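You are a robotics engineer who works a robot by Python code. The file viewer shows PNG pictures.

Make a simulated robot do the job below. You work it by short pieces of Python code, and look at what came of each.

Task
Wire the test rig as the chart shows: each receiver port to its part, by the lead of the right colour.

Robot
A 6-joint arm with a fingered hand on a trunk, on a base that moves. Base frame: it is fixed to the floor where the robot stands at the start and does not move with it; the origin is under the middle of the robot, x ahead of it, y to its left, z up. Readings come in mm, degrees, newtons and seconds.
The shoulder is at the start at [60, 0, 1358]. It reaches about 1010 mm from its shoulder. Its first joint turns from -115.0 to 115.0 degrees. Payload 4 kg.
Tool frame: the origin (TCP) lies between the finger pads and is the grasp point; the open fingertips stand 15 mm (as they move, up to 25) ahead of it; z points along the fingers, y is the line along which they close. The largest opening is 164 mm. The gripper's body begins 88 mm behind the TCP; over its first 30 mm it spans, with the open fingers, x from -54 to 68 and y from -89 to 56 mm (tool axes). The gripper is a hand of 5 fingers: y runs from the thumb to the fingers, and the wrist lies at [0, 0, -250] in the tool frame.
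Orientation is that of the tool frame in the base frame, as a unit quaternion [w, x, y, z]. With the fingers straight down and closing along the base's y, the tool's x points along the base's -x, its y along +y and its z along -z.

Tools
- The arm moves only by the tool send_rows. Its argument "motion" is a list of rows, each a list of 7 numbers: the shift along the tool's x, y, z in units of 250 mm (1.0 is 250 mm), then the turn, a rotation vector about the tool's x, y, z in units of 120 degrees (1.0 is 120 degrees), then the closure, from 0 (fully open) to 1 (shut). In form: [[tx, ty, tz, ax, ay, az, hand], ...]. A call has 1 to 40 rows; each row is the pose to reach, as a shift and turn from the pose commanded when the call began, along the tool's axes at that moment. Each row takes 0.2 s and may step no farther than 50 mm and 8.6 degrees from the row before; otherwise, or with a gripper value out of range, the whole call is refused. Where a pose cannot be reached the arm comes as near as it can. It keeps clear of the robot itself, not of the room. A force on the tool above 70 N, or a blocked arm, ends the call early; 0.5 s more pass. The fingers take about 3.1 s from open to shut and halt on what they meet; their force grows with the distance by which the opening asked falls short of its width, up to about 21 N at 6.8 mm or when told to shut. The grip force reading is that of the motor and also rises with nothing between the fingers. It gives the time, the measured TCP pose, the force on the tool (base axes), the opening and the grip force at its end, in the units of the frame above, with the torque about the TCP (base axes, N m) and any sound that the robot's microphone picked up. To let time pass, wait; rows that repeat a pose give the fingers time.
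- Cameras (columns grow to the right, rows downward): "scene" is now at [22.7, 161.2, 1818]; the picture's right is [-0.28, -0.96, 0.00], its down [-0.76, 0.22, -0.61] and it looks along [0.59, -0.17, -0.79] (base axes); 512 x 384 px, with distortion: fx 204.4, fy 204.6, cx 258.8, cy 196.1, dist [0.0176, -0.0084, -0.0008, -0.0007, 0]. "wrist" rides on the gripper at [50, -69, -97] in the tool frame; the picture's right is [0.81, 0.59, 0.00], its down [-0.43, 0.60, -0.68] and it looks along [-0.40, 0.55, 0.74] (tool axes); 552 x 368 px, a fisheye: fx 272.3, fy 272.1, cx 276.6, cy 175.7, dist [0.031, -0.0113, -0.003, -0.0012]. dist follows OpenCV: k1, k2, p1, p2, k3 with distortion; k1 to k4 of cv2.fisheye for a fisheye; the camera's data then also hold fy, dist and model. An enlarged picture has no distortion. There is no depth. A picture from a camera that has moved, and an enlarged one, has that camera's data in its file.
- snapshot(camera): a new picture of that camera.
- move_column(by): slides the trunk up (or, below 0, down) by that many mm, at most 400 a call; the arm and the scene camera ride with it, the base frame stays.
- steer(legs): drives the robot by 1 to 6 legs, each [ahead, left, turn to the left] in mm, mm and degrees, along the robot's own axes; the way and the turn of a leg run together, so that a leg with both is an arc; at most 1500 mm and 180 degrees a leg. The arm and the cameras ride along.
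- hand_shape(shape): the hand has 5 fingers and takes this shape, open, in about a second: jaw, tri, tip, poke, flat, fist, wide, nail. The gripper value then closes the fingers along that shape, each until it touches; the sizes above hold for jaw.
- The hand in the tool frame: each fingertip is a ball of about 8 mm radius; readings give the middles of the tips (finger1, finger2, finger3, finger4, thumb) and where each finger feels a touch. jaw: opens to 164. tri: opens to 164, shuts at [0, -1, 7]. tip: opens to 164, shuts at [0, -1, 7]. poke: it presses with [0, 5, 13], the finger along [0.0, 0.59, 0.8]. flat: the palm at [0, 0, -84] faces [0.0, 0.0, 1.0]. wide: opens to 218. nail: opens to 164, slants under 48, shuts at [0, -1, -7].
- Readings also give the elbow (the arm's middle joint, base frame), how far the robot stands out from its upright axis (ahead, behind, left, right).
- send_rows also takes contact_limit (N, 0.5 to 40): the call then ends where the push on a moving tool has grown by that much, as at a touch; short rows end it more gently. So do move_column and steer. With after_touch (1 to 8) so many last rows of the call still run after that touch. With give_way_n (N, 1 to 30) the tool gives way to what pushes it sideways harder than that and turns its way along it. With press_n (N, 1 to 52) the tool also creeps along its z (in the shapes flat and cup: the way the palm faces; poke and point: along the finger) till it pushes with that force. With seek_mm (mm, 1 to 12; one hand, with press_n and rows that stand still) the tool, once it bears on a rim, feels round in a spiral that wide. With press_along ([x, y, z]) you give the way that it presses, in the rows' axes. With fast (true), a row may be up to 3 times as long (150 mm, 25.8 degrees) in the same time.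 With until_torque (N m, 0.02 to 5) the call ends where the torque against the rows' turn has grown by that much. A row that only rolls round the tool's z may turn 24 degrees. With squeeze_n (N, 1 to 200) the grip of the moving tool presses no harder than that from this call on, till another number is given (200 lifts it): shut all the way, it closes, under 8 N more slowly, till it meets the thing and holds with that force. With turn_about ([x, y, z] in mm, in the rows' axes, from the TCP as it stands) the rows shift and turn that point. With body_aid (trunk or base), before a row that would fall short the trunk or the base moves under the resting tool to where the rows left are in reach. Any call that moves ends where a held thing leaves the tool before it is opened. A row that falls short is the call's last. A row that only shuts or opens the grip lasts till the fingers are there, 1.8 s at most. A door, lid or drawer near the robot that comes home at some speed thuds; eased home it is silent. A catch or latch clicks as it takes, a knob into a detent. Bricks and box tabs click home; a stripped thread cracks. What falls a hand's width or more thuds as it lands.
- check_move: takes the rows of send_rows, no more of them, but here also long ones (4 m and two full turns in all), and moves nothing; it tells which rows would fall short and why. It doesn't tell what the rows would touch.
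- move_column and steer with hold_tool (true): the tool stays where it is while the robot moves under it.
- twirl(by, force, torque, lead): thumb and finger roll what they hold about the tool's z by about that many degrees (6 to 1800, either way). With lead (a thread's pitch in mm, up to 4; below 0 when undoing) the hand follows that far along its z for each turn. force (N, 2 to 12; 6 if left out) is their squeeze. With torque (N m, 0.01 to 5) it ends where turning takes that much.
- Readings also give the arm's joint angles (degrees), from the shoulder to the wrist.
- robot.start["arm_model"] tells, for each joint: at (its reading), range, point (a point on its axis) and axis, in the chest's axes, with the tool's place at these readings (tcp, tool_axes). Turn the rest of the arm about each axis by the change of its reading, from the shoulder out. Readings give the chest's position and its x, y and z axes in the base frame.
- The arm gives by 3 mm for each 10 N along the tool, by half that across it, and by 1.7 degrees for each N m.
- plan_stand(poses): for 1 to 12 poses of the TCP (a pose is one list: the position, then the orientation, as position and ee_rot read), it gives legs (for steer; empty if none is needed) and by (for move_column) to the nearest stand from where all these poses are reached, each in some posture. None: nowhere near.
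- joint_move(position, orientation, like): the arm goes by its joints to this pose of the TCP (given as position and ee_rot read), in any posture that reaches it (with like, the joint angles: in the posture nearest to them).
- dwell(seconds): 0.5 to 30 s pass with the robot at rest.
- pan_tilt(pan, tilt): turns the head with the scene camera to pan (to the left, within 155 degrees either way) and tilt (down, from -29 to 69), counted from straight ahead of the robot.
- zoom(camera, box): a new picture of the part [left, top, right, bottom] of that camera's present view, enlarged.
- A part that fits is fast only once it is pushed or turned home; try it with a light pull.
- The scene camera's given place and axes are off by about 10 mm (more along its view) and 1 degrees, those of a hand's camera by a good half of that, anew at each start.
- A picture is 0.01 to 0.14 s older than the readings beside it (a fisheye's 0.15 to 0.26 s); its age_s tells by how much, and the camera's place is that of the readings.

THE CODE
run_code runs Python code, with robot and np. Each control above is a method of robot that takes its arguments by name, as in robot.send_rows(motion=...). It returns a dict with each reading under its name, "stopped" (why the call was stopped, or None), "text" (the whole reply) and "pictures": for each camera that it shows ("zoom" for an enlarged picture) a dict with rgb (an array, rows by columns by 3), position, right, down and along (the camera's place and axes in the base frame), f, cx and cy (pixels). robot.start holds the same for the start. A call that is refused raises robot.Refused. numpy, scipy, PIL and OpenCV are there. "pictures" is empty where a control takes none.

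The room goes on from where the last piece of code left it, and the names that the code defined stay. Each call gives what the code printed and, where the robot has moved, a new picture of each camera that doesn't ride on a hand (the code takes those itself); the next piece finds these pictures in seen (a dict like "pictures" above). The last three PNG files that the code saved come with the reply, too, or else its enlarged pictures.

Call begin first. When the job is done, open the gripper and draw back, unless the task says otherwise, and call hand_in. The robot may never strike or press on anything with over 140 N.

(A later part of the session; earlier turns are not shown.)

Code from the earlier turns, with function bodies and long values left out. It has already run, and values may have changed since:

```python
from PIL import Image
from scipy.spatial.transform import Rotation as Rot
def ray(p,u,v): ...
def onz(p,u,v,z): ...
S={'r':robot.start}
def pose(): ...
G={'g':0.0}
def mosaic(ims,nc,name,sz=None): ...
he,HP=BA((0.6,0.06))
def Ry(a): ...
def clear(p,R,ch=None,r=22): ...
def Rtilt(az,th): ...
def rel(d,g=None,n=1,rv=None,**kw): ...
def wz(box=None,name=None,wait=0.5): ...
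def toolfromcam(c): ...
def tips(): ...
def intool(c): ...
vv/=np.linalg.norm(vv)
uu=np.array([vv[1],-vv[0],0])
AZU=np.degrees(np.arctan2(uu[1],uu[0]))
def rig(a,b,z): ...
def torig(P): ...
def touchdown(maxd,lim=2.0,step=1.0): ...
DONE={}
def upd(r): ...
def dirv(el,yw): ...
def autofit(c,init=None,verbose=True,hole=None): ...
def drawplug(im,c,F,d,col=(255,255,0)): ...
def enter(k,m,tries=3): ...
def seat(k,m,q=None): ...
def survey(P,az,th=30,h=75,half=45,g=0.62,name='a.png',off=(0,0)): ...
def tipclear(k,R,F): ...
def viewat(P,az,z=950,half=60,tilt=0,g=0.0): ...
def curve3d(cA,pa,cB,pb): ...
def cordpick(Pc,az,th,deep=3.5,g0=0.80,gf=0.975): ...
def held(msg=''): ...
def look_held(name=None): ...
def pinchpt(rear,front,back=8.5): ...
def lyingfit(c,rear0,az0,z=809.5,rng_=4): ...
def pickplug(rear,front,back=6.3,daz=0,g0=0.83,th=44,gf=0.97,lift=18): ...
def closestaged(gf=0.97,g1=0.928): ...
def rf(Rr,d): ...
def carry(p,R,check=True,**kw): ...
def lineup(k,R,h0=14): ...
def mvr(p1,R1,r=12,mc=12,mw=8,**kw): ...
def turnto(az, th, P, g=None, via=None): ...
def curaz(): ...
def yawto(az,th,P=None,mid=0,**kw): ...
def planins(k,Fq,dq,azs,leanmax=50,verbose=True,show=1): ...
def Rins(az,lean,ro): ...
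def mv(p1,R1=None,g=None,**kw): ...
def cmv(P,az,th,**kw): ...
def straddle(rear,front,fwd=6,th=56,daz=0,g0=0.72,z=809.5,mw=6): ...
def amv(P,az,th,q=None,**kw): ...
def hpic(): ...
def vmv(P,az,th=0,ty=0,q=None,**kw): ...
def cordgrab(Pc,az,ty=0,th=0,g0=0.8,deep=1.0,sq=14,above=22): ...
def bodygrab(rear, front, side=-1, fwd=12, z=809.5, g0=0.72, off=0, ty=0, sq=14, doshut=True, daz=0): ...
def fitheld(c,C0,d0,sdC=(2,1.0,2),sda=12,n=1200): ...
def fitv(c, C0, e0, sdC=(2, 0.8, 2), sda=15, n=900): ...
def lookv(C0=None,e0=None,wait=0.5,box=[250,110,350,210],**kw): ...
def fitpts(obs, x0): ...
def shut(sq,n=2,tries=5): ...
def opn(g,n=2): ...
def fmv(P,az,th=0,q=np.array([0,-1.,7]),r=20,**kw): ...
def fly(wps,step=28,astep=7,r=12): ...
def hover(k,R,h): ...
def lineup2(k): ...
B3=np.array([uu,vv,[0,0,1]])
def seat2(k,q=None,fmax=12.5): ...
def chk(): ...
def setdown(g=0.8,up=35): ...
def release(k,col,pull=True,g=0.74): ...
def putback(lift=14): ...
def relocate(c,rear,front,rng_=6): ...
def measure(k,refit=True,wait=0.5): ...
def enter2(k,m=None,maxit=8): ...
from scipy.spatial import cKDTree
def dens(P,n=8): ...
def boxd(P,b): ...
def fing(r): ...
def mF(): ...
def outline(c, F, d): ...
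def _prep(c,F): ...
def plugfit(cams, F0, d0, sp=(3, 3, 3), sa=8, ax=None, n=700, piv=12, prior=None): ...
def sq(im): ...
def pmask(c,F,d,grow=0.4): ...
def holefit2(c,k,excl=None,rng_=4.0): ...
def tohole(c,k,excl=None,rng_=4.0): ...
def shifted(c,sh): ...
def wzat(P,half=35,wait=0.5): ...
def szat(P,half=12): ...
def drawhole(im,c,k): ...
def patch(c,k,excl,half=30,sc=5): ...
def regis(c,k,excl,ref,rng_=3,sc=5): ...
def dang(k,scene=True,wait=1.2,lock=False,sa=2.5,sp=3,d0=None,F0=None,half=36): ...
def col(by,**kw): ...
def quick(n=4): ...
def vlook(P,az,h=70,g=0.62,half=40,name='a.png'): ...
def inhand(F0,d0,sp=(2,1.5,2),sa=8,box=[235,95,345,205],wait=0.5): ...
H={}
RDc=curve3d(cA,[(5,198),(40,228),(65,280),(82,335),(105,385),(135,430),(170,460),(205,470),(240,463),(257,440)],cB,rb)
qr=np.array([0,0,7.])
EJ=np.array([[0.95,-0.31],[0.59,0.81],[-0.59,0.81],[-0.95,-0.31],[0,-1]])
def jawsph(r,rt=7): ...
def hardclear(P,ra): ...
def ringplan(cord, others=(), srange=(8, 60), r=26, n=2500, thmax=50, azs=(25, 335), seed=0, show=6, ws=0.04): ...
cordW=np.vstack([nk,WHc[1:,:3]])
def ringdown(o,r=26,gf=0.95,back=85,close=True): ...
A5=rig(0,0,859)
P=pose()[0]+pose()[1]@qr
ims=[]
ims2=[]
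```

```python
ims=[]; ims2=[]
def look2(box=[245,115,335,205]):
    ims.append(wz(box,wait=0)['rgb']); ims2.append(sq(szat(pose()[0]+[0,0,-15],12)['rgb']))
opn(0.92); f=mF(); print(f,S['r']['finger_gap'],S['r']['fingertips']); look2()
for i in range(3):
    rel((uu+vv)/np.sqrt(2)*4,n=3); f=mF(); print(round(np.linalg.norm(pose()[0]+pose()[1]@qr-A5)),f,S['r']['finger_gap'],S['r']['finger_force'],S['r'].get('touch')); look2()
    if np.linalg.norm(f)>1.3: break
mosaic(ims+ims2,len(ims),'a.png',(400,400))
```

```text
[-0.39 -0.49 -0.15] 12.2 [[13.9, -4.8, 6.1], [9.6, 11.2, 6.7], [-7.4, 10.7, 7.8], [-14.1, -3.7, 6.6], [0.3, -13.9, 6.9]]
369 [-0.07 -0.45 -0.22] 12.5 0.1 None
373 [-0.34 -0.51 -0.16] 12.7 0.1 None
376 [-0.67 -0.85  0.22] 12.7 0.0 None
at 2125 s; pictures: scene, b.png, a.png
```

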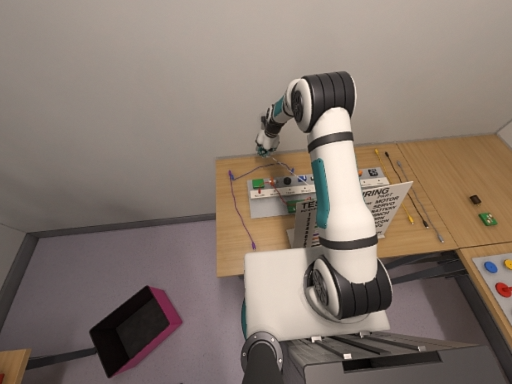

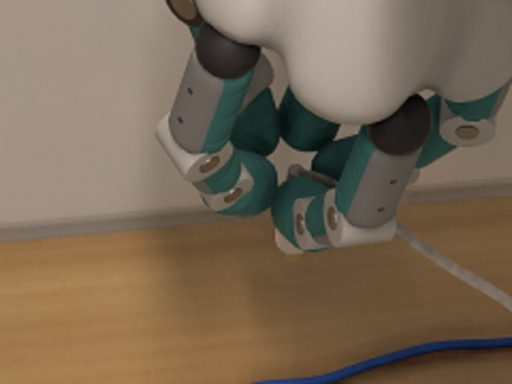

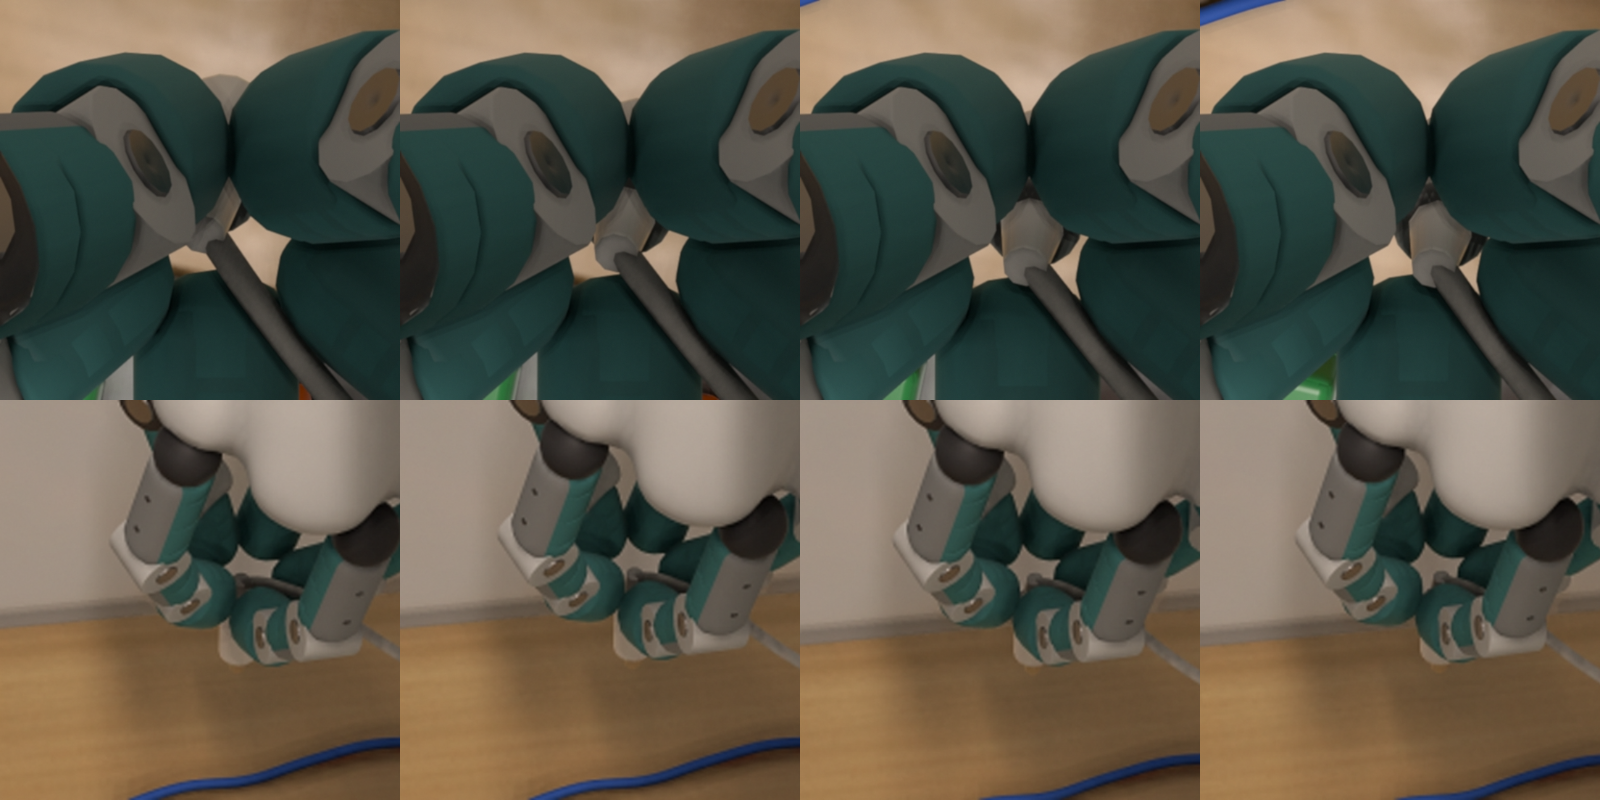

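```python
ims=[]; ims2=[]
vmv(rig(225,225,915),48,5,0,qr,step=10,astep=4); vmv(rig(82,135,910),55,0,0,qr,step=14,astep=4); f=mF(); look2()
def tcpz(z,n=4,**kw): return rel([0,0,z-pose()[0][2]],n=n,**kw)
tcpz(826+46,8); opn(0.90); f=mF(); look2()
for zt in (39,33.5):
    r=tcpz(826+zt,6,contact_limit=2.5); print(r['stopped'],pose()[0][2]-826,mF(),S['r'].get('touch')); look2()
    if r['stopped']: break
mosaic(ims+ims2,len(ims),'a.png',(400,400))
```

```text
Traceback (most recent call last):
  File "code315", line 3, in <module>
    vmv(rig(225,225,915),48,5,0,qr,step=10,astep=4); vmv(rig(82,135,910),55,0,0,qr,step=14,astep=4); f=mF(); look2()
    ~~~^^^^^^^^^^^^^^^^^^^^^^^^^^^^^^^^^^^^^^^^^^^^
  File "code196", line 3, in vmv
    R=Rtilt(AZU+az,th)@Ry(ty); kw.setdefault('step',30); kw.setdefault('astep',7); return mv(np.array(P)-R@(QV if q is None else q),R,**kw)
                                                                                          ~~^^^^^^^^^^^^^^^^^^^^^^^^^^^^^^^^^^^^^^^^^^^^^^^
  File "code166", line 4, in mv
    r=_mv0(p1,R1,g,**kw); p,R=pose(); e=np.linalg.norm(p-p1); ea=np.degrees(Rot.from_matrix(R.T@R1).magnitude())
  File "code28", line 15, in mv
    if c is None or c['m']<1.5 or c['chart']<mc or c['wall']<mw or c['table']<mt: raise RuntimeError(f'unsafe path {c}')
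                                                                                  ^^^^^^^^^^^^^^^^^^^^^^^^^^^^^^^^^^^^^^
RuntimeError: unsafe path {'m': 41.1, 'chart': 196.0, 'wall': 7.0, 'table': 104.4}
at 2125 s; pictures: none, as the robot has not moved
```

```python
ims=[]; ims2=[]
rel(-(uu+vv)*35,n=6)
vmv(rig(190,200,915),48,5,0,qr,step=10,astep=4); vmv(rig(82,135,910),55,0,0,qr,step=14,astep=4); f=mF(); look2()
def tcpz(z,n=4,**kw): return rel([0,0,z-pose()[0][2]],n=n,**kw)
tcpz(826+46,8); opn(0.90); f=mF(); look2()
for zt in (39,33.5):
    r=tcpz(826+zt,6,contact_limit=2.5); print(r['stopped'],pose()[0][2]-826,mF(),S['r'].get('touch')); look2()
    if r['stopped']: break
mosaic(ims+ims2,len(ims),'a.png',(400,400))
```

```text
None 39.60000000000002 [0.1  0.08 0.11] None
None 34.60000000000002 [ 0.05  0.03 -0.3 ] None
at 2139 s; pictures: scene, b.png, a.png
```

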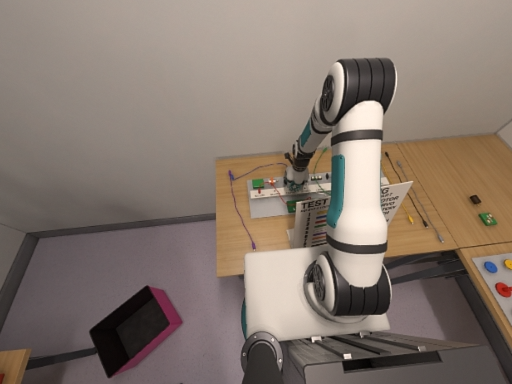

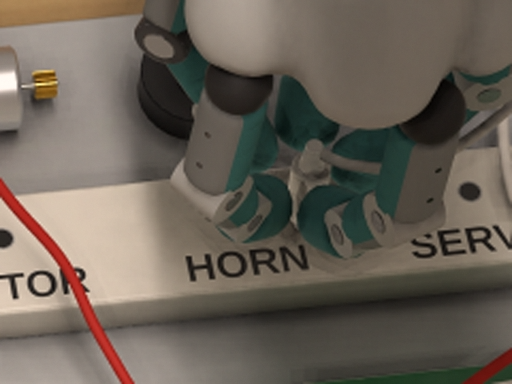

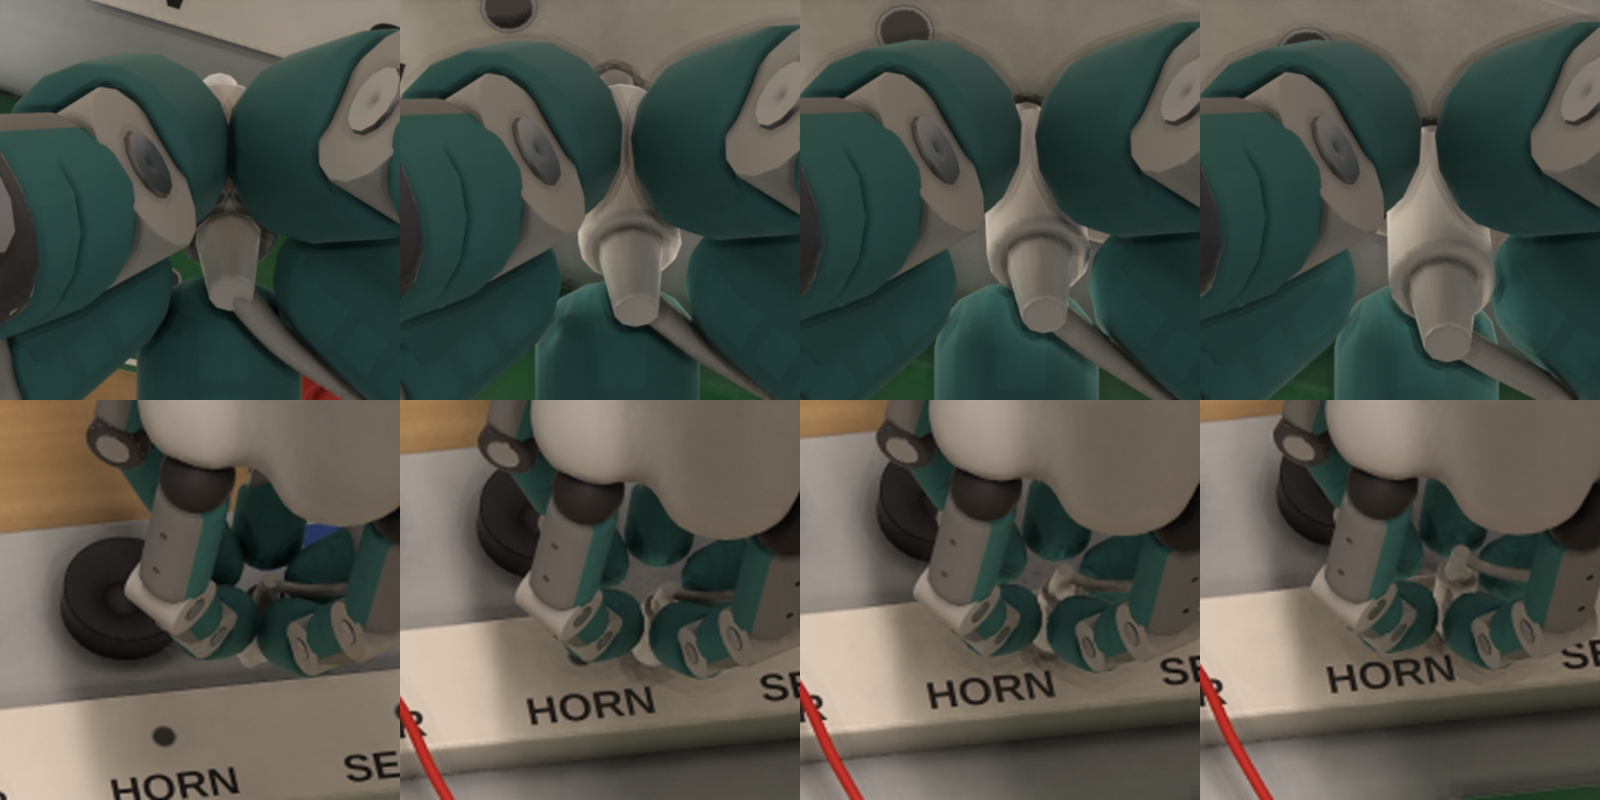

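```python
tcpz(826+33,2); shut(18); print(S['r']['fingertips']); c1=wz([245,115,335,205]); print(mF())
rel([0,0,14],n=4); im=inhand([0,0,24],[0,0,1],sp=(1.2,1.2,2),sa=4,box=[245,115,335,205]); print(S['r'].get('touch'),mF())
mosaic([c1['rgb'],im,sq(szat(pose()[0]+[0,0,-15],12)['rgb'])],3,'a.png')
```

```text
shut gap 3.7 ff 13.9 f2 [7.9 9.  7. ] f3 [-6.8  8.5  6.8]
[[6.5, -0.8, 5.8], [3.7, 6.4, 6.6], [-3.8, 6.3, 8.1], [-5.1, -2.4, 7.2], [0.4, -4.8, 6.3]] [ 0.34  0.13 -0.3 ]
[[11.3, -2.7, 6.7], [7.9, 9.0, 7.0], [-6.8, 8.5, 6.8], [-9.8, -3.7, 6.7], [0.0, -9.7, 7.0]]
[-0.01 -0.54  0.16]
in hand: centre [ 0.1 -0.2 11.9] pitch 88.0 d [-0.03 -0.11  0.99] inl 10 gap 4.2 ff 17.4
[[6.4, -0.5, 5.5], [3.9, 5.9, 6.7], [-4.3, 6.4, 7.6], [-4.6, -0.9, 7.0], [0.4, -5.4, 6.9]] [ 0.02 -0.04  0.1 ]
at 2143 s; pictures: scene, b.png, a.png
```

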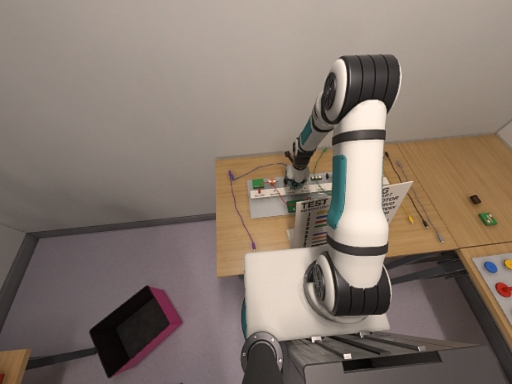

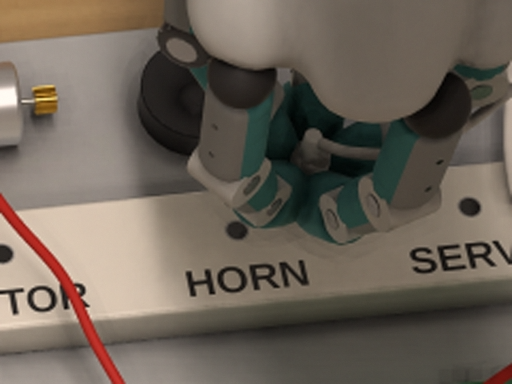

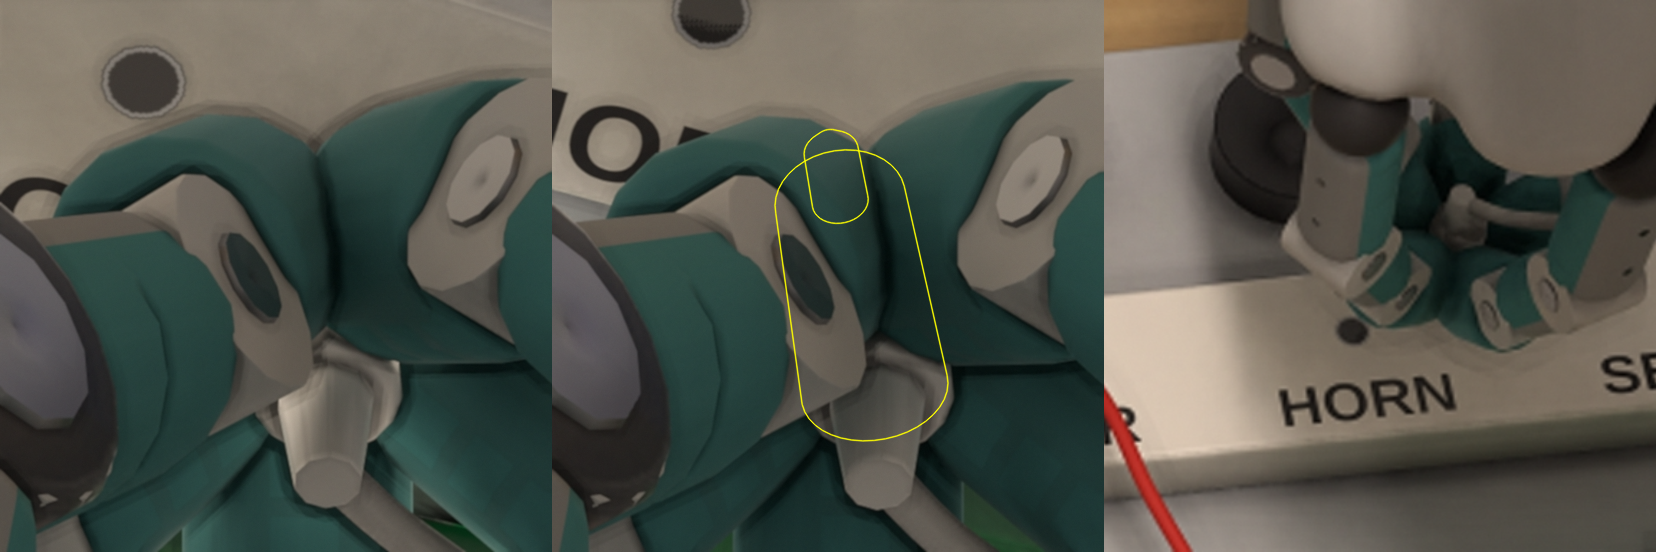

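```python
ct=intool(H['c']); o,r_=ray(ct,329,481); NK=o+r_*(-9-o[2])/r_[2]; print('neck',NK)
ft=np.array(S['r']['fingertips']); tc=np.array([t for t in S['r']['touch']]); print(ft.mean(0),tc.mean(0))
def circ(P):
    A=np.c_[2*P[:,:2],np.ones(len(P))]; x=np.linalg.lstsq(A,(P[:,:2]**2).sum(1),rcond=None)[0]; return x[:2],np.sqrt(x[2]+x[:2]@x[:2])
print(circ(ft),circ(tc))
o,r_=ray(ct,327,388); print('rear face',o+r_*(0-o[2])/r_[2])
k='HORN'; c=wz([215,70,335,190]); sh,s=tohole(c,k); p,R=toolfromcam(c); print(B3@sh,s,torig(p+sh),torig(pose()[0]),np.degrees(Rot.from_matrix(R.T@pose()[1]).as_rotvec()))
Image.fromarray(drawhole(c['rgb'].copy(),shifted(c,sh),k)).save('a.png')
```

```text
neck [-0.23  2.12 -9.  ]
[-0.2   0.6   6.68] [0.36 1.1  6.74]
(array([0.03, 1.11]), np.float64(10.82182663691207)) (array([0.32, 1.3 ]), np.float64(6.25264662029183))
rear face [ 0.89  0.99 -0.  ]
[ 0.04  0.55 -0.1 ] 60.12173524494892 [ 82.91 136.61 871.84] [ 81.97 136.28 871.2 ] [-0.15  0.06 -0.1 ]
at 2144 s; pictures: scene, a.png
```

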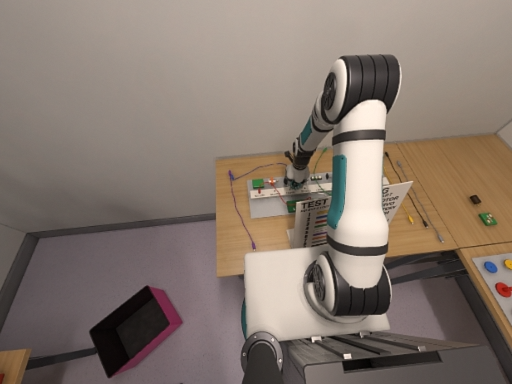

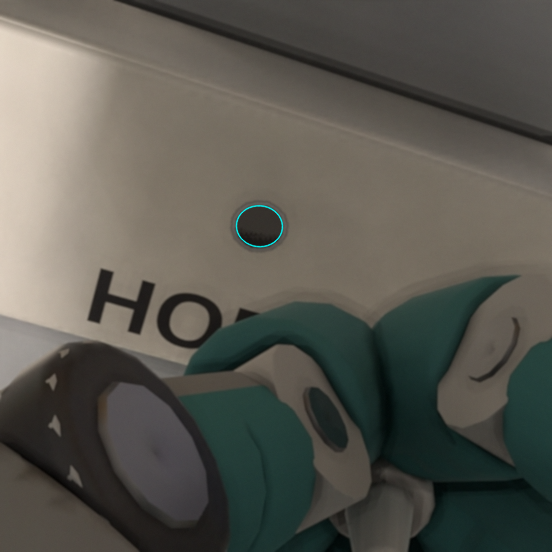

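```python
def over(k,tipq,h=10,tol=0.6):
    ims=[]
    for it in range(3):
        c=wzat(HP[k],45,0.5); sh,s=tohole(c,k,None,3.5)
        if s>35: H['sh']=sh
        p,R=toolfromcam(c); p=p+H.get('sh',0); t=p+R@tipq-HP[k]; print('tip',(B3@t).round(1),'hole',round(s)); ims.append(drawhole(c['rgb'].copy(),shifted(c,H.get('sh',0)),k))
        if np.linalg.norm(t[:2])<tol and abs(t[2]-h)<4 or it==2: break
        rel(-t+[0,0,h],n=3)
    return t,ims
H['sh']=sh; tipq=np.array([0.7,0.2,33]); t,ims=over(k,tipq,h=12)
z0=pose()[0][2]-t[2]; rel([-t[0],-t[1],-(t[2]-3)],n=5); S['heard']=None
for i in range(6):
    r=rel([0,0,-2],n=3); f=mF(); print('depth',round(z0-pose()[0][2],1),f,S['r']['finger_force'],S['heard'])
    if f[2]>4: break
ims.append(wz([245,115,335,205],wait=0)['rgb']); mosaic(ims[-2:],2,'a.png')
```

```text
tip [ -2.8 -15.8  13. ] hole 63
tip [-0.4 -1.  11.8] hole 56
tip [ 1.2 -0.1 11.7] hole 53
depth -1.6 [ 0.27 -0.14  0.14] 18.2 None
depth 0.8 [0.22 0.09 0.37] 17.5 None
depth 1.7 [-1.05 -1.31  5.37] 17.7 None
at 2153 s; pictures: scene, a.png
```

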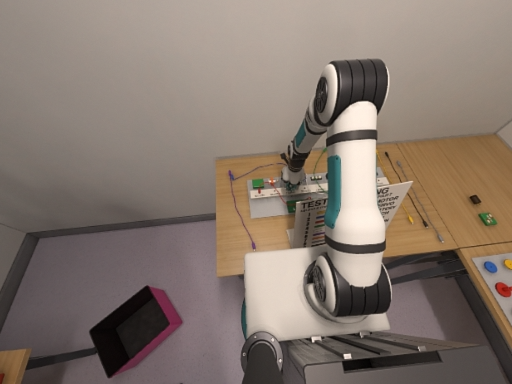

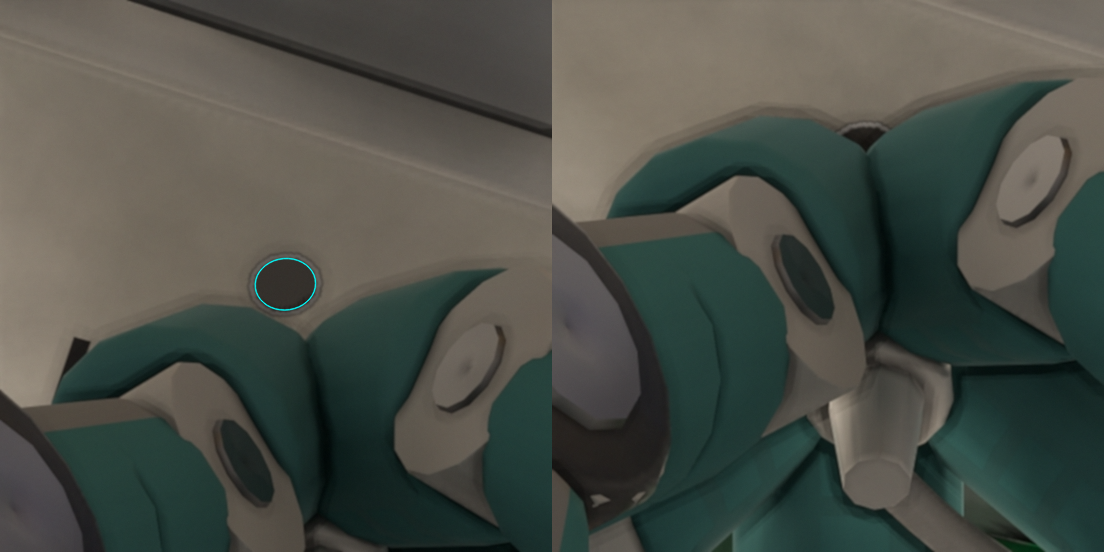

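```python
S['heard']=None; p0=pose()[0]
r=upd(robot.send_rows(motion=[[0,0,0,0,0,0,1.0]]*3,press_n=13,seek_mm=4)); print(r['text'][:900])
print('depth',round(z0-pose()[0][2],1),B3@(pose()[0]-p0),mF(),S['heard'])
mosaic([wz([245,115,335,205],wait=0)['rgb'],sq(szat(HP[k]+[0,0,15],12)['rgb'])],2,'a.png')
```

```text
>> heard: snap
t: 2157.8
position: [703.3, 263.5, 847.9]
ee_rot: [-0.032, 0.981, -0.193, 0.001]
wrist_force: [-0.2, -0.8, 0.9]
mean force: [0.03, 0.42, 5.24]
torque: [-0.02, 0.0, 0.0]
finger_gap: 4.2
finger_force: 18.2
shape: jaw
fingertips: [[9.3, -3.7, 5.6], [7.3, 10.1, 7.6], [-8.7, 9.5, 7.0], [-10.9, -1.9, 7.1], [0.0, -8.7, 6.7]]
touch: [[6.0, -0.9, 5.5], [4.6, 6.1, 6.2], [-4.7, 5.9, 7.7], [-5.1, -2.2, 5.8], [0.5, -5.6, 6.8]]
joint angles: [2.9, 47.3, 0.0, 110.7, 9.8, 20.8, 111.5]
elbow: [508.9, 220.5, 1457.3]
joints allow a turn about the tool's z of: [60.0, -280.0]
the tool went since the first touch: [1.6, 0.4, -9.1]
trunk travel left (down, up): [-777.0, 213.0]
robot x, y, heading: [171.0, 169.6, 11.3]
stands out: [649.0, 313.0, 318.0, 318.0]
chest position: [173.6, 167.6, 1248.0]
chest axes: [[0.9808, 0.1952, -0.0017], [-0.1952, 0.9808, -0.0007], [0.0015, 0.001, 1.0]]
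head pan, tilt: [-5.0, 59.
depth 10.0 [ 2.65  0.83 -8.3 ] [0.12 0.4  5.24] heard: snap
at 2158 s; pictures: scene, b.png, a.png
```

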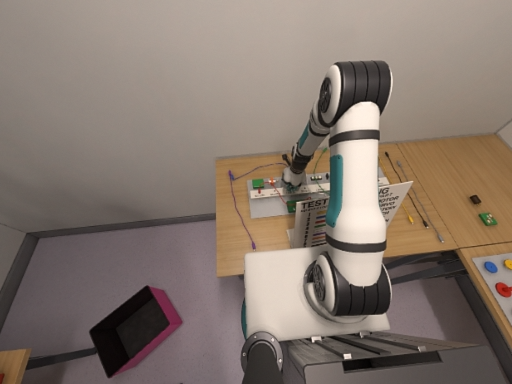

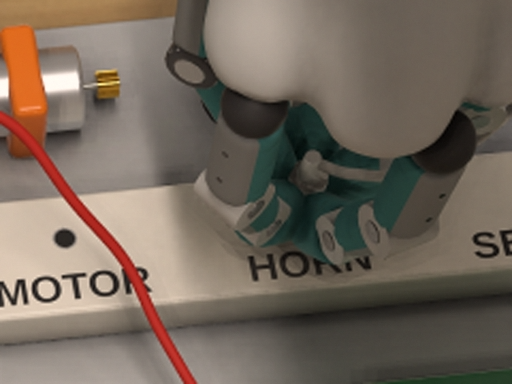

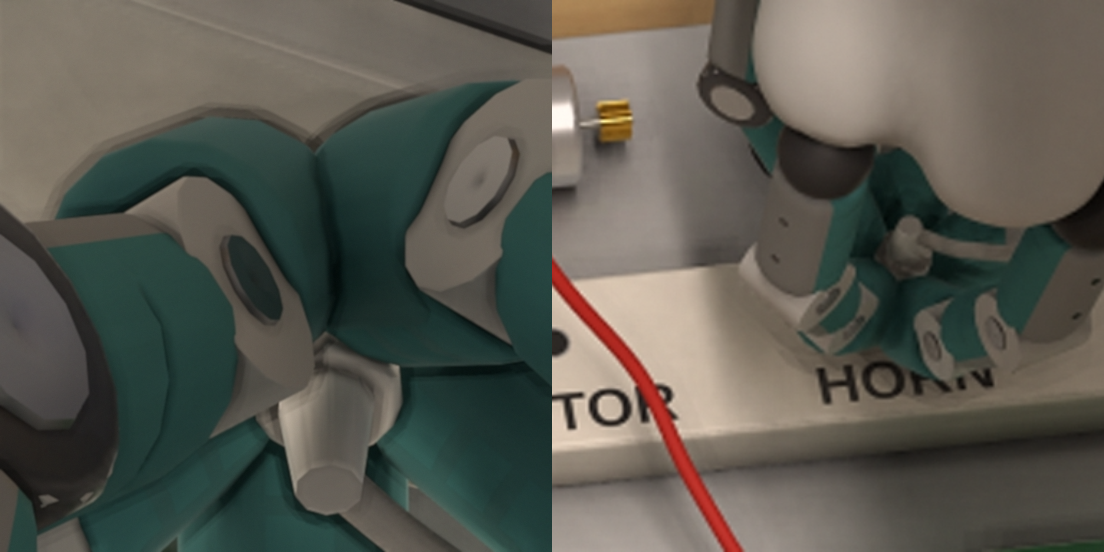

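```python
def letgo(k,colr,g=0.80,pull=-1.3):
    S['heard']=None
    for i in range(5):
        f=mF()
        if f[2]<pull: break
        rel([0,0,0.9],n=2)
    print('pull',mF(),'tcp z',pose()[0][2],S['heard']); opn(g,3); c1=wz([225,95,355,225]); print('open',mF(),S['r'].get('touch'))
    r=rel([0,0,30],n=6,contact_limit=2.5); print(r['stopped'],mF()); c2=wz([225,45,355,175],wait=0)
    r=rel([0,0,45],n=5); print(mF(),S['heard']); c3=wzat(HP[k]+[0,0,15],60,0)
    if S['heard'] is None: DONE[k]=colr
    mosaic([c1['rgb'],c2['rgb'],c3['rgb']],3,'a.png',(460,460))
letgo('HORN','white'); cs=szat(rig(90,100,850),36); print(DONE)
```

```text
pull [-2.49 -0.68 -2.99] tcp z 848.2 None
open [ 0.37  0.1  -0.13] None
None [-0.27  0.13 -0.11]
[-0.39 -0.09 -0.05] None
{'5': 'white', 'BATTERY': 'red', '3': 'red', 'HORN': 'white'}
at 2166 s; pictures: scene, a.png, b.png
```

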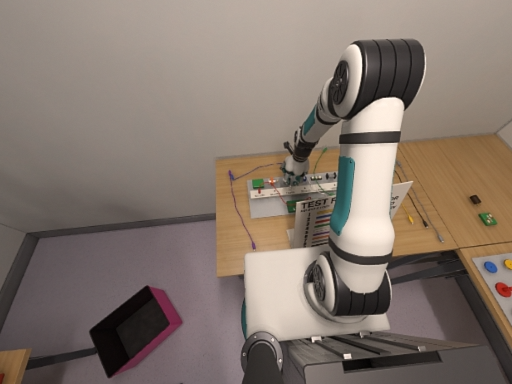

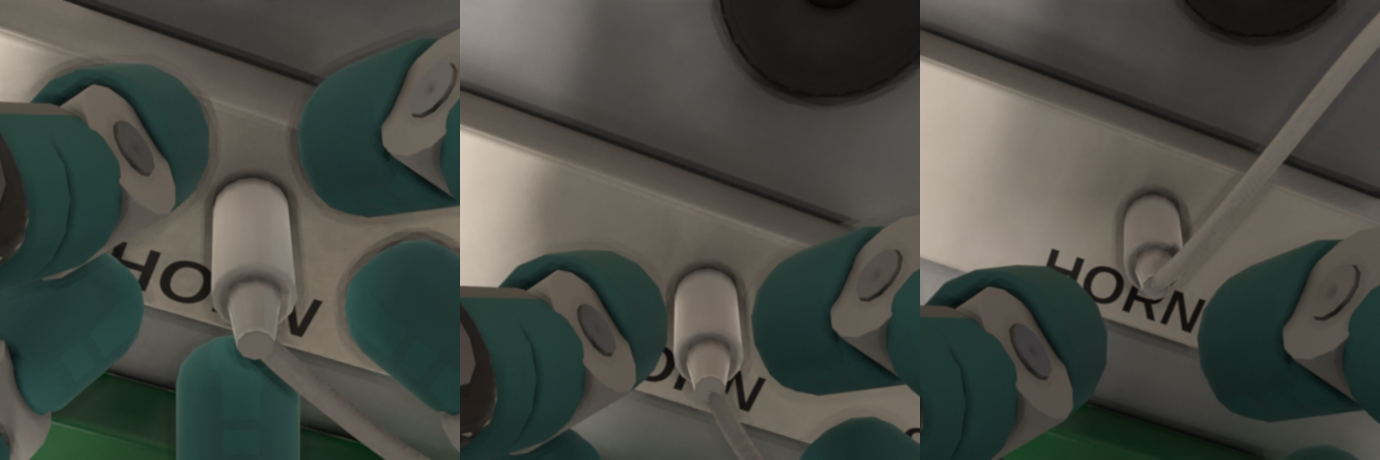

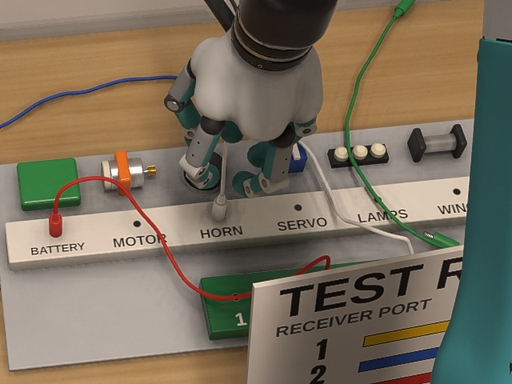

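```python
r=rel([0,0,70],n=8); print(mF(),S['heard'])
Pw=rig(170,170,830)
cA=viewat(Pw,50,z=1030,half=120,tilt=5)
cB=viewat(Pw,160,z=1030,half=120,tilt=0)
mosaic([cA['rgb'],cB['rgb']],2,'a.png'); cs=szat(rig(150,200,840),50)
```

```text
[ 0.   -0.21 -0.29] None
at 2175 s; pictures: scene, a.png, b.png
```

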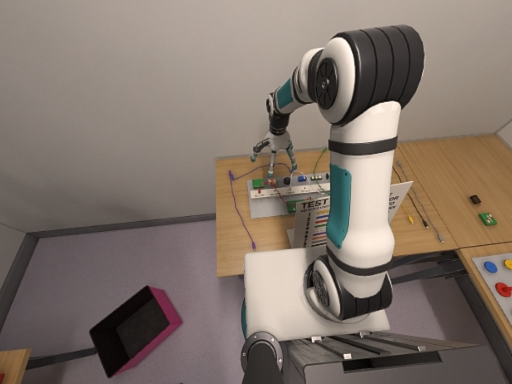

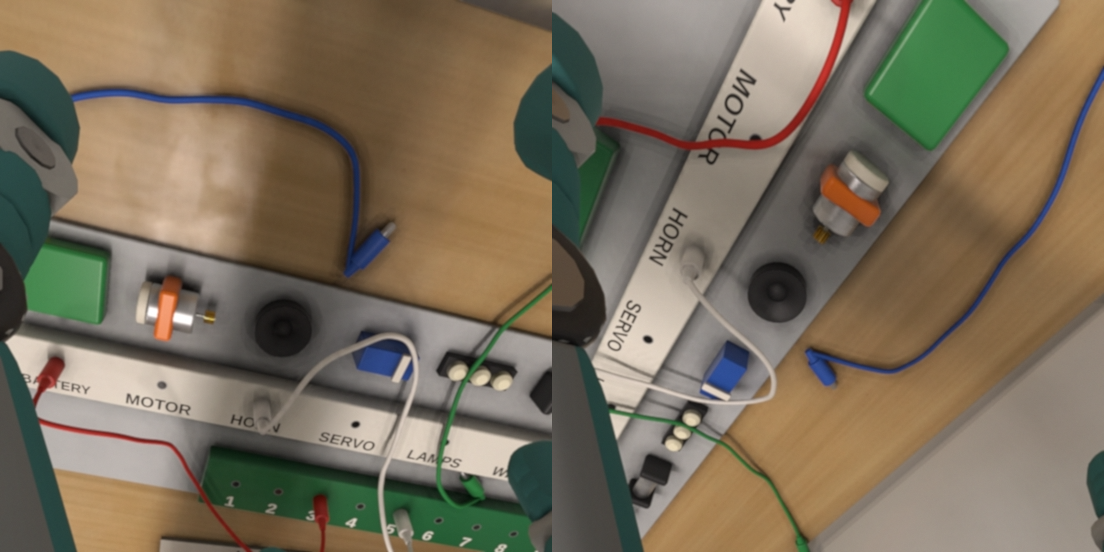

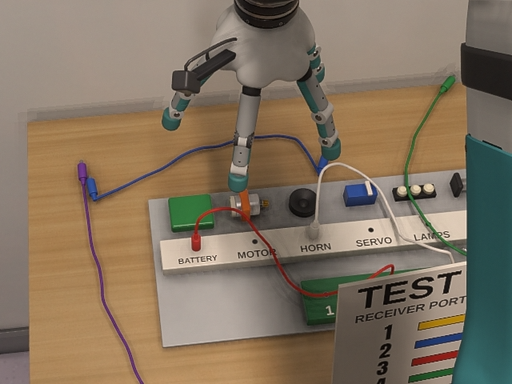

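```python
for nm,uv in (('neck',(349,271)),('tip',(393,224)),('c1',(357,200)),('c2',(352,150)),('c3',(320,122)),('c4',(240,101))): print(nm,torig(onz(cA,*uv,807)))
```

```text
neck [193.97 118.44 807.  ]
tip [229.6  102.32 807.  ]
c1 [237.7  129.82 807.  ]
c2 [263.02 142.83 807.  ]
c3 [272.09 165.63 807.  ]
c4 [271.14 212.18 807.  ]
at 2175 s; pictures: none, as the robot has not moved
```

```python
opn(0.93); vmv(rig(270,110,900),170,0,0,qr); vmv(rig(270,110,816),170,0,0,qr,step=20); s=touchdown(12,2.0); print(s,tips()[:,2].round(1)); rel([0,0,0.8])
r=rel(rig(225,195,0)-rig(270,110,0),n=14); print(r['stopped'],mF()); rel(rig(232,180,0)-rig(225,195,0)+[0,0,3],n=2); rel([0,0,70],n=4)
upd(robot.hand_shape(shape='tip')) if False else None
c=vlook(rig(215,125,809),200,h=80,g=0.55,half=50)
```

```text
stopped in row 10: the force on the tool changed by as much as was asked; the commanded pose now lies on the row's line, as far along as the tool got [809.1 809.6 809.5 808.8 810.3]
None [ 0.04 -0.23  0.26]
at 2195 s; pictures: scene, a.png
```

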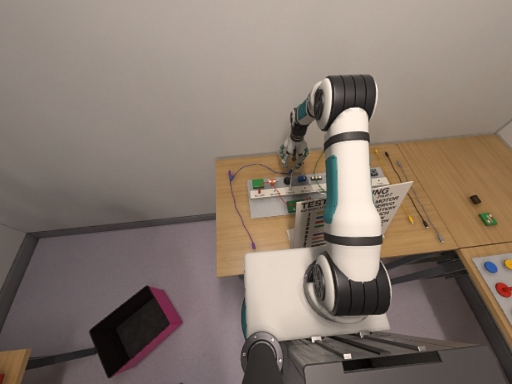

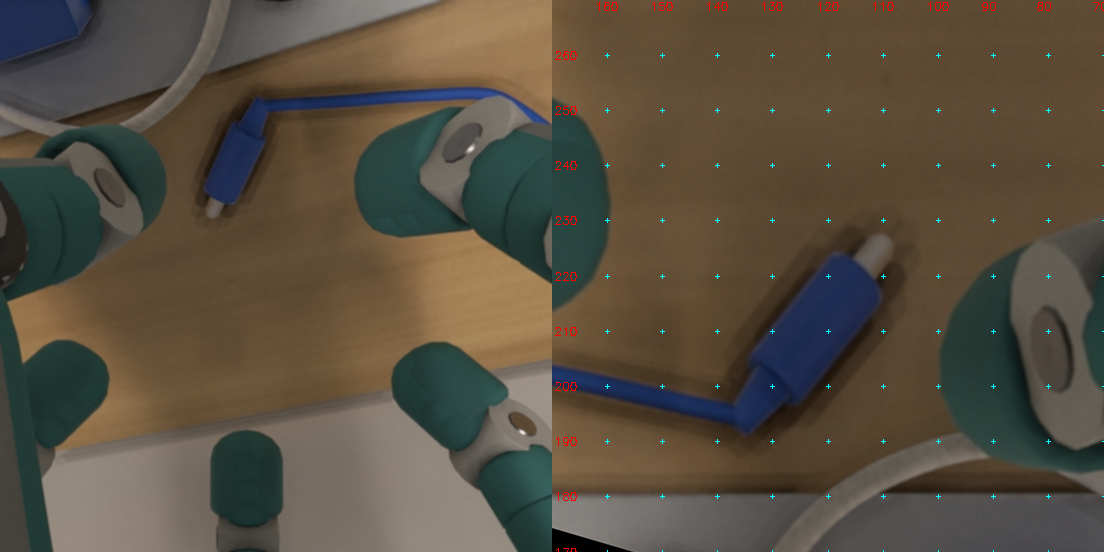

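```python
wb=[(139,277),(160,300),(185,325),(208,350),(221,378),(216,397),(190,403),(150,401),(110,396),(70,386),(38,380)]
WHc=curve3d(cA,[(272,422),(290,395),(312,370),(340,352),(370,340),(398,337),(414,355),(413,385),(402,420),(388,460),(381,500)],cB,wb); print(WHc.round(1))
def tipsph(r,drop=True):
    L=[]
    for e in EJ[[1,2,4]]:
        for rr_,zz,ra in [(r,6.5,7),(r+8,-9,8),(r+20,-28,9),(r+31-0.3*r,-46,11),(52,-70,11)]: L.append([e[0]*rr_,e[1]*rr_,zz,ra])
    for s in (1,-1):
        for x,y,z,ra in [(110,-35,-8,8),(96,-31,3,8),(98,-32,-22,9),(85,-28,-42,10),(68,-22,-62,11)]: L.append([s*x,y,z,ra])
    return np.array(L)
def tipcheck(P,az,ty=0,r=22,cords=()):
    R=B3@Rtilt(AZU+az,0)@Ry(ty); h=tipsph(r); Q=h[:,:3]@R.T+np.array(P)-R@[0,-1,7]; o=slice(15,None)
    return dict(outer=round(hardclear(Q[o],h[o,3]),1),cord=[round(float((cKDTree(dens(c_)).query(Q)[0]-h[:,3]-2.25).min()),1) for c_ in cords],tips=Q[[15,20]].round(0).tolist())
for az in (18,25,35): print(az,tipcheck([211,122.5,809],az,cords=[WHc[:,:3],RDc[:,:3]]),clear(rig(211,122,816),Rtilt(AZU+az,0)))
for az in (150,160,170,180): print(az,tipcheck([162,322,833],az,cords=[WHc[:,:3],RDc[:,:3]]))
for az in (-30,-20,20): print(az,tipcheck([162,322,833],az,cords=[WHc[:,:3],RDc[:,:3]]),clear(rig(162,322,840),Rtilt(AZU+az,0)))
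```

```text
[[142.9 162.4 922.8   0. ]
 [144.7 151.  895.9   0. ]
 [ 94.6 108.1 773.2   0. ]
 [163.5 122.7 866.1   0. ]
 [171.2 104.2 856.4   0. ]
 [170.5  81.  840.6   0.1]
 [156.2  60.3 831.7   0.1]
 [135.1  52.3 835.4   0.1]
 [111.9  53.4 847.5   0.1]
 [ 80.8  53.1 856.6   0. ]
 [ 63.4  59.7 877.1   5.2]]
18 {'outer': np.float64(2.0), 'cord': [1.5, 114.1], 'tips': [[277.0, 28.0, 824.0], [209.0, 238.0, 824.0]]} {'q': array([  4.,  64.,  79.,   0.,  37., 157.]), 'm': 15.0, 'chart': 162.0, 'wall': 39.0, 'table': 1.0}
25 {'outer': np.float64(2.0), 'cord': [-3.9, 116.7], 'tips': [[288.0, 37.0, 824.0], [195.0, 237.0, 824.0]]} {'q': array([  4.,  64.,  79.,   0.,  37., 150.]), 'm': 22.0, 'chart': 162.0, 'wall': 36.0, 'table': 1.0}
35 {'outer': np.float64(0.0), 'cord': [-9.3, 102.3], 'tips': [[302.0, 52.0, 824.0], [176.0, 232.0, 824.0]]} {'q': array([  4.,  64.,  79.,   0.,  37., 140.]), 'm': 32.0, 'chart': 162.0, 'wall': 35.0, 'table': 1.0}
150 {'outer': np.float64(3.0), 'cord': [104.7, 17.5], 'tips': [[188.0, 434.0, 848.0], [78.0, 244.0, 848.0]]}
160 {'outer': np.float64(3.0), 'cord': [89.7, 19.6], 'tips': [[168.0, 437.0, 848.0], [92.0, 230.0, 848.0]]}
170 {'outer': np.float64(3.2), 'cord': [74.3, 32.0], 'tips': [[148.0, 436.0, 848.0], [109.0, 220.0, 848.0]]}
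180 {'outer': np.float64(-8.0), 'cord': [64.1, 48.3], 'tips': [[128.0, 432.0, 848.0], [128.0, 212.0, 848.0]]}
-30 {'outer': np.float64(-8.0), 'cord': [61.4, 57.2], 'tips': [[136.0, 210.0, 848.0], [246.0, 400.0, 848.0]]} {'q': array([ -16.,   58.,   89.,    0.,   34., -135.]), 'm': 36.8, 'chart': 184.0, 'wall': 134.0, 'table': 25.0}
-20 {'outer': np.float64(-8.0), 'cord': [61.4, 73.3], 'tips': [[156.0, 207.0, 848.0], [232.0, 414.0, 848.0]]} {'q': array([ -16.,   58.,   89.,    0.,   34., -145.]), 'm': 26.8, 'chart': 184.0, 'wall': 121.0, 'table': 25.0}
20 {'outer': np.float64(26.0), 'cord': [104.0, 68.9], 'tips': [[232.0, 230.0, 848.0], [156.0, 437.0, 848.0]]} {'q': array([-16.,  58.,  89.,   0.,  34., 175.]), 'm': -2.8, 'chart': 184.0, 'wall': 87.0, 'table': 25.0}
at 2195 s; pictures: none, as the robot has not moved
```

```python
rel([0,0,60],n=3); yawto(18,0,rig(215,125,960)); upd(robot.hand_shape(shape='tip')); G['g']=0.0; opn(0.76)
bodygrab((201,130),(220.5,115),side=-1,fwd=12,daz=-34,g0=0.78,doshut=False)
rel([0,0,0.8]); shut(9); c1=wz([235,95,345,205]); rel([0,0,25],n=5); im=inhand([12,-1,9],[1,0,0]); print(S['r'].get('touch'))
mosaic([np.array(Image.open('a.png'))[:,552:],c1['rgb'],im],3,'a.png')
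```

```text
hand az 18.431407971172504 {'q': array([  3.,  64.,  79.,   0.,  36., 157.]), 'm': 15.4, 'chart': 163.0, 'wall': 41.0, 'table': 1.5} outer [279.  27. 826.] [208. 240. 826.]
fit (array([200.54, 130.6 ]), array([219.24, 115.56])) 33 err [-1.   -2.71  0.  ]
True [827. 813. 814. 828. 813.] [None, None, [-13.2, 25.7, 12.8], None, None]
shut gap 4.4 ff 5.4 f2 [5.2 8.4 6.2] f3 [-7.6 10.1  6.9]
[None, None, [-3.7, 6.4, 10.0], None, [1.3, -4.5, 10.9]] [-0.76  0.28  2.2 ]
in hand: centre [-5.  -3.1 10.6] pitch -5.0 d [ 1.    0.01 -0.08] inl 13 gap 0.0 ff 8.7
None
at 2221 s; pictures: scene, a.png
```

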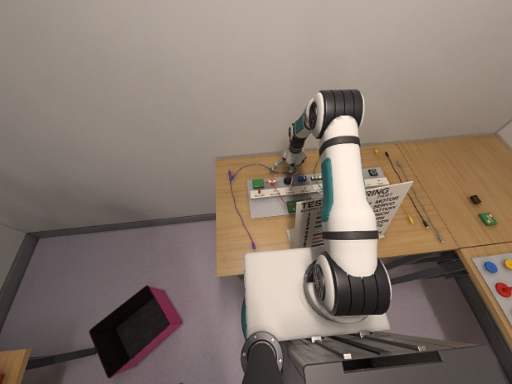

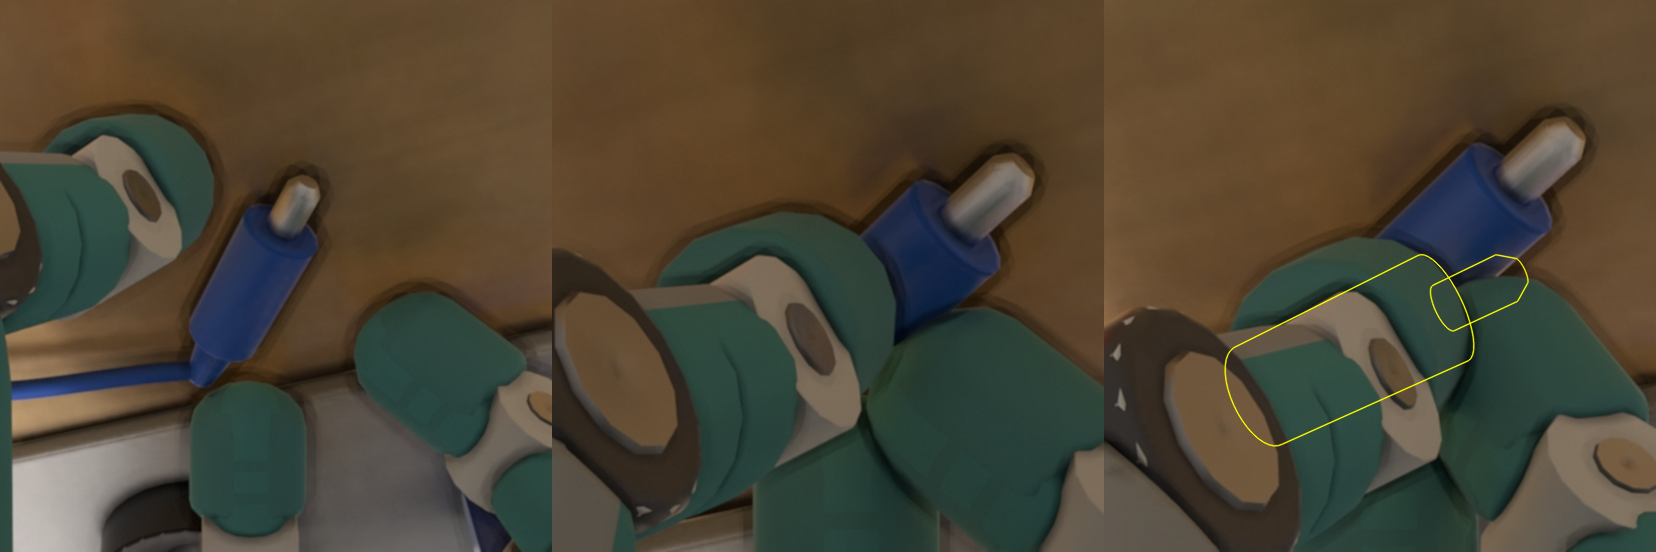

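```python
rel([0,0,12],n=2); opn(0.70); rel([0,0,10]); c=wz([200,60,400,260]); print(torig(pose()[0]))
rr_,ff_=relocate(c,(202,131),(216,112),rng_=7)
```

```text
[208.49 120.82 851.6 ]
found [204.04 126.98] [217.11 106.85] 36
at 2226 s; pictures: scene, a.png
```

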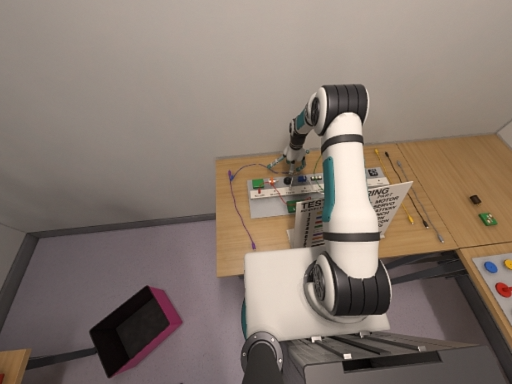

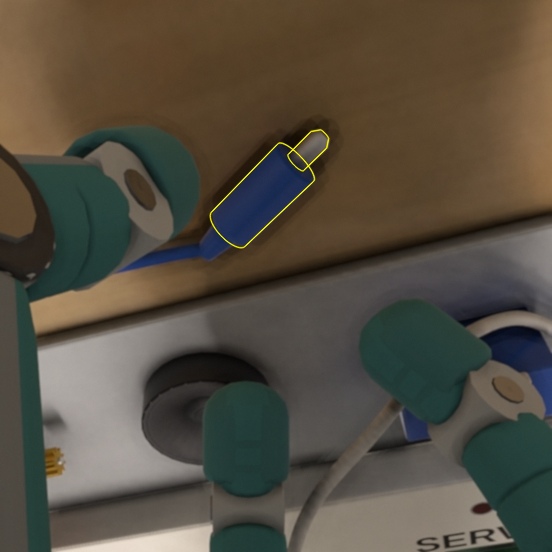

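```python
def tipgrab(rear,front,side,daz=0,g0=0.84,sq_=9,z=809.5):
    bodygrab(rear,front,side=side,fwd=12,daz=daz,g0=g0,doshut=False,z=z); im0=np.array(Image.open('a.png'))[:,552:]
    tz=tips()[[1,2,4],2]
    if tz.mean()>z+1.5:
        touchdown(4,2.0); tz=tips()[[1,2,4],2]; print('again',tz,S['r'].get('touch'))
        if tz.mean()>z+1.5: raise RuntimeError('tips too high')
    rel([0,0,0.6]); shut(sq_); c1=wz([235,95,345,205]); r=rel([0,0,25],n=5); im=inhand([-12*side,-1,9],[-side,0,0]); print(r['stopped'],S['r'].get('touch'))
    mosaic([im0,c1['rgb'],im],3,'a.png',(460,460)); assert S['r']['finger_gap']>4.5 and not r['stopped']
tipgrab(rr_,ff_,-1,daz=-13)
```

```text
hand az 19.988826938913753 {'q': array([  4.,  64.,  79.,   0.,  36., 154.]), 'm': 17.6, 'chart': 162.0, 'wall': 40.0, 'table': 1.5} outer [282.  24. 826.] [205. 234. 826.]
fit (array([204.08, 127.22]), array([217., 107.])) 26 err [ 0.12 -0.34  0.  ]
True [827. 808. 808. 826. 808.] None
shut gap 7.6 ff 9.3 f2 [ 7.4 10.3  7. ] f3 [-8.2 10.7  7.9]
[None, [4.5, 5.1, 7.7], [-7.2, 5.8, 8.3], None, [0.8, -7.0, 9.1]] [-0.54  0.33  1.1 ]
in hand: centre [ 2.5 -1.6  8.9] pitch -2.0 d [ 1.   -0.08 -0.04] inl 15 gap 7.5 ff 9.0
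None [None, [4.6, 5.2, 7.4], [-7.0, 6.2, 7.9], None, [0.9, -6.6, 8.4]]
at 2238 s; pictures: scene, a.png
```

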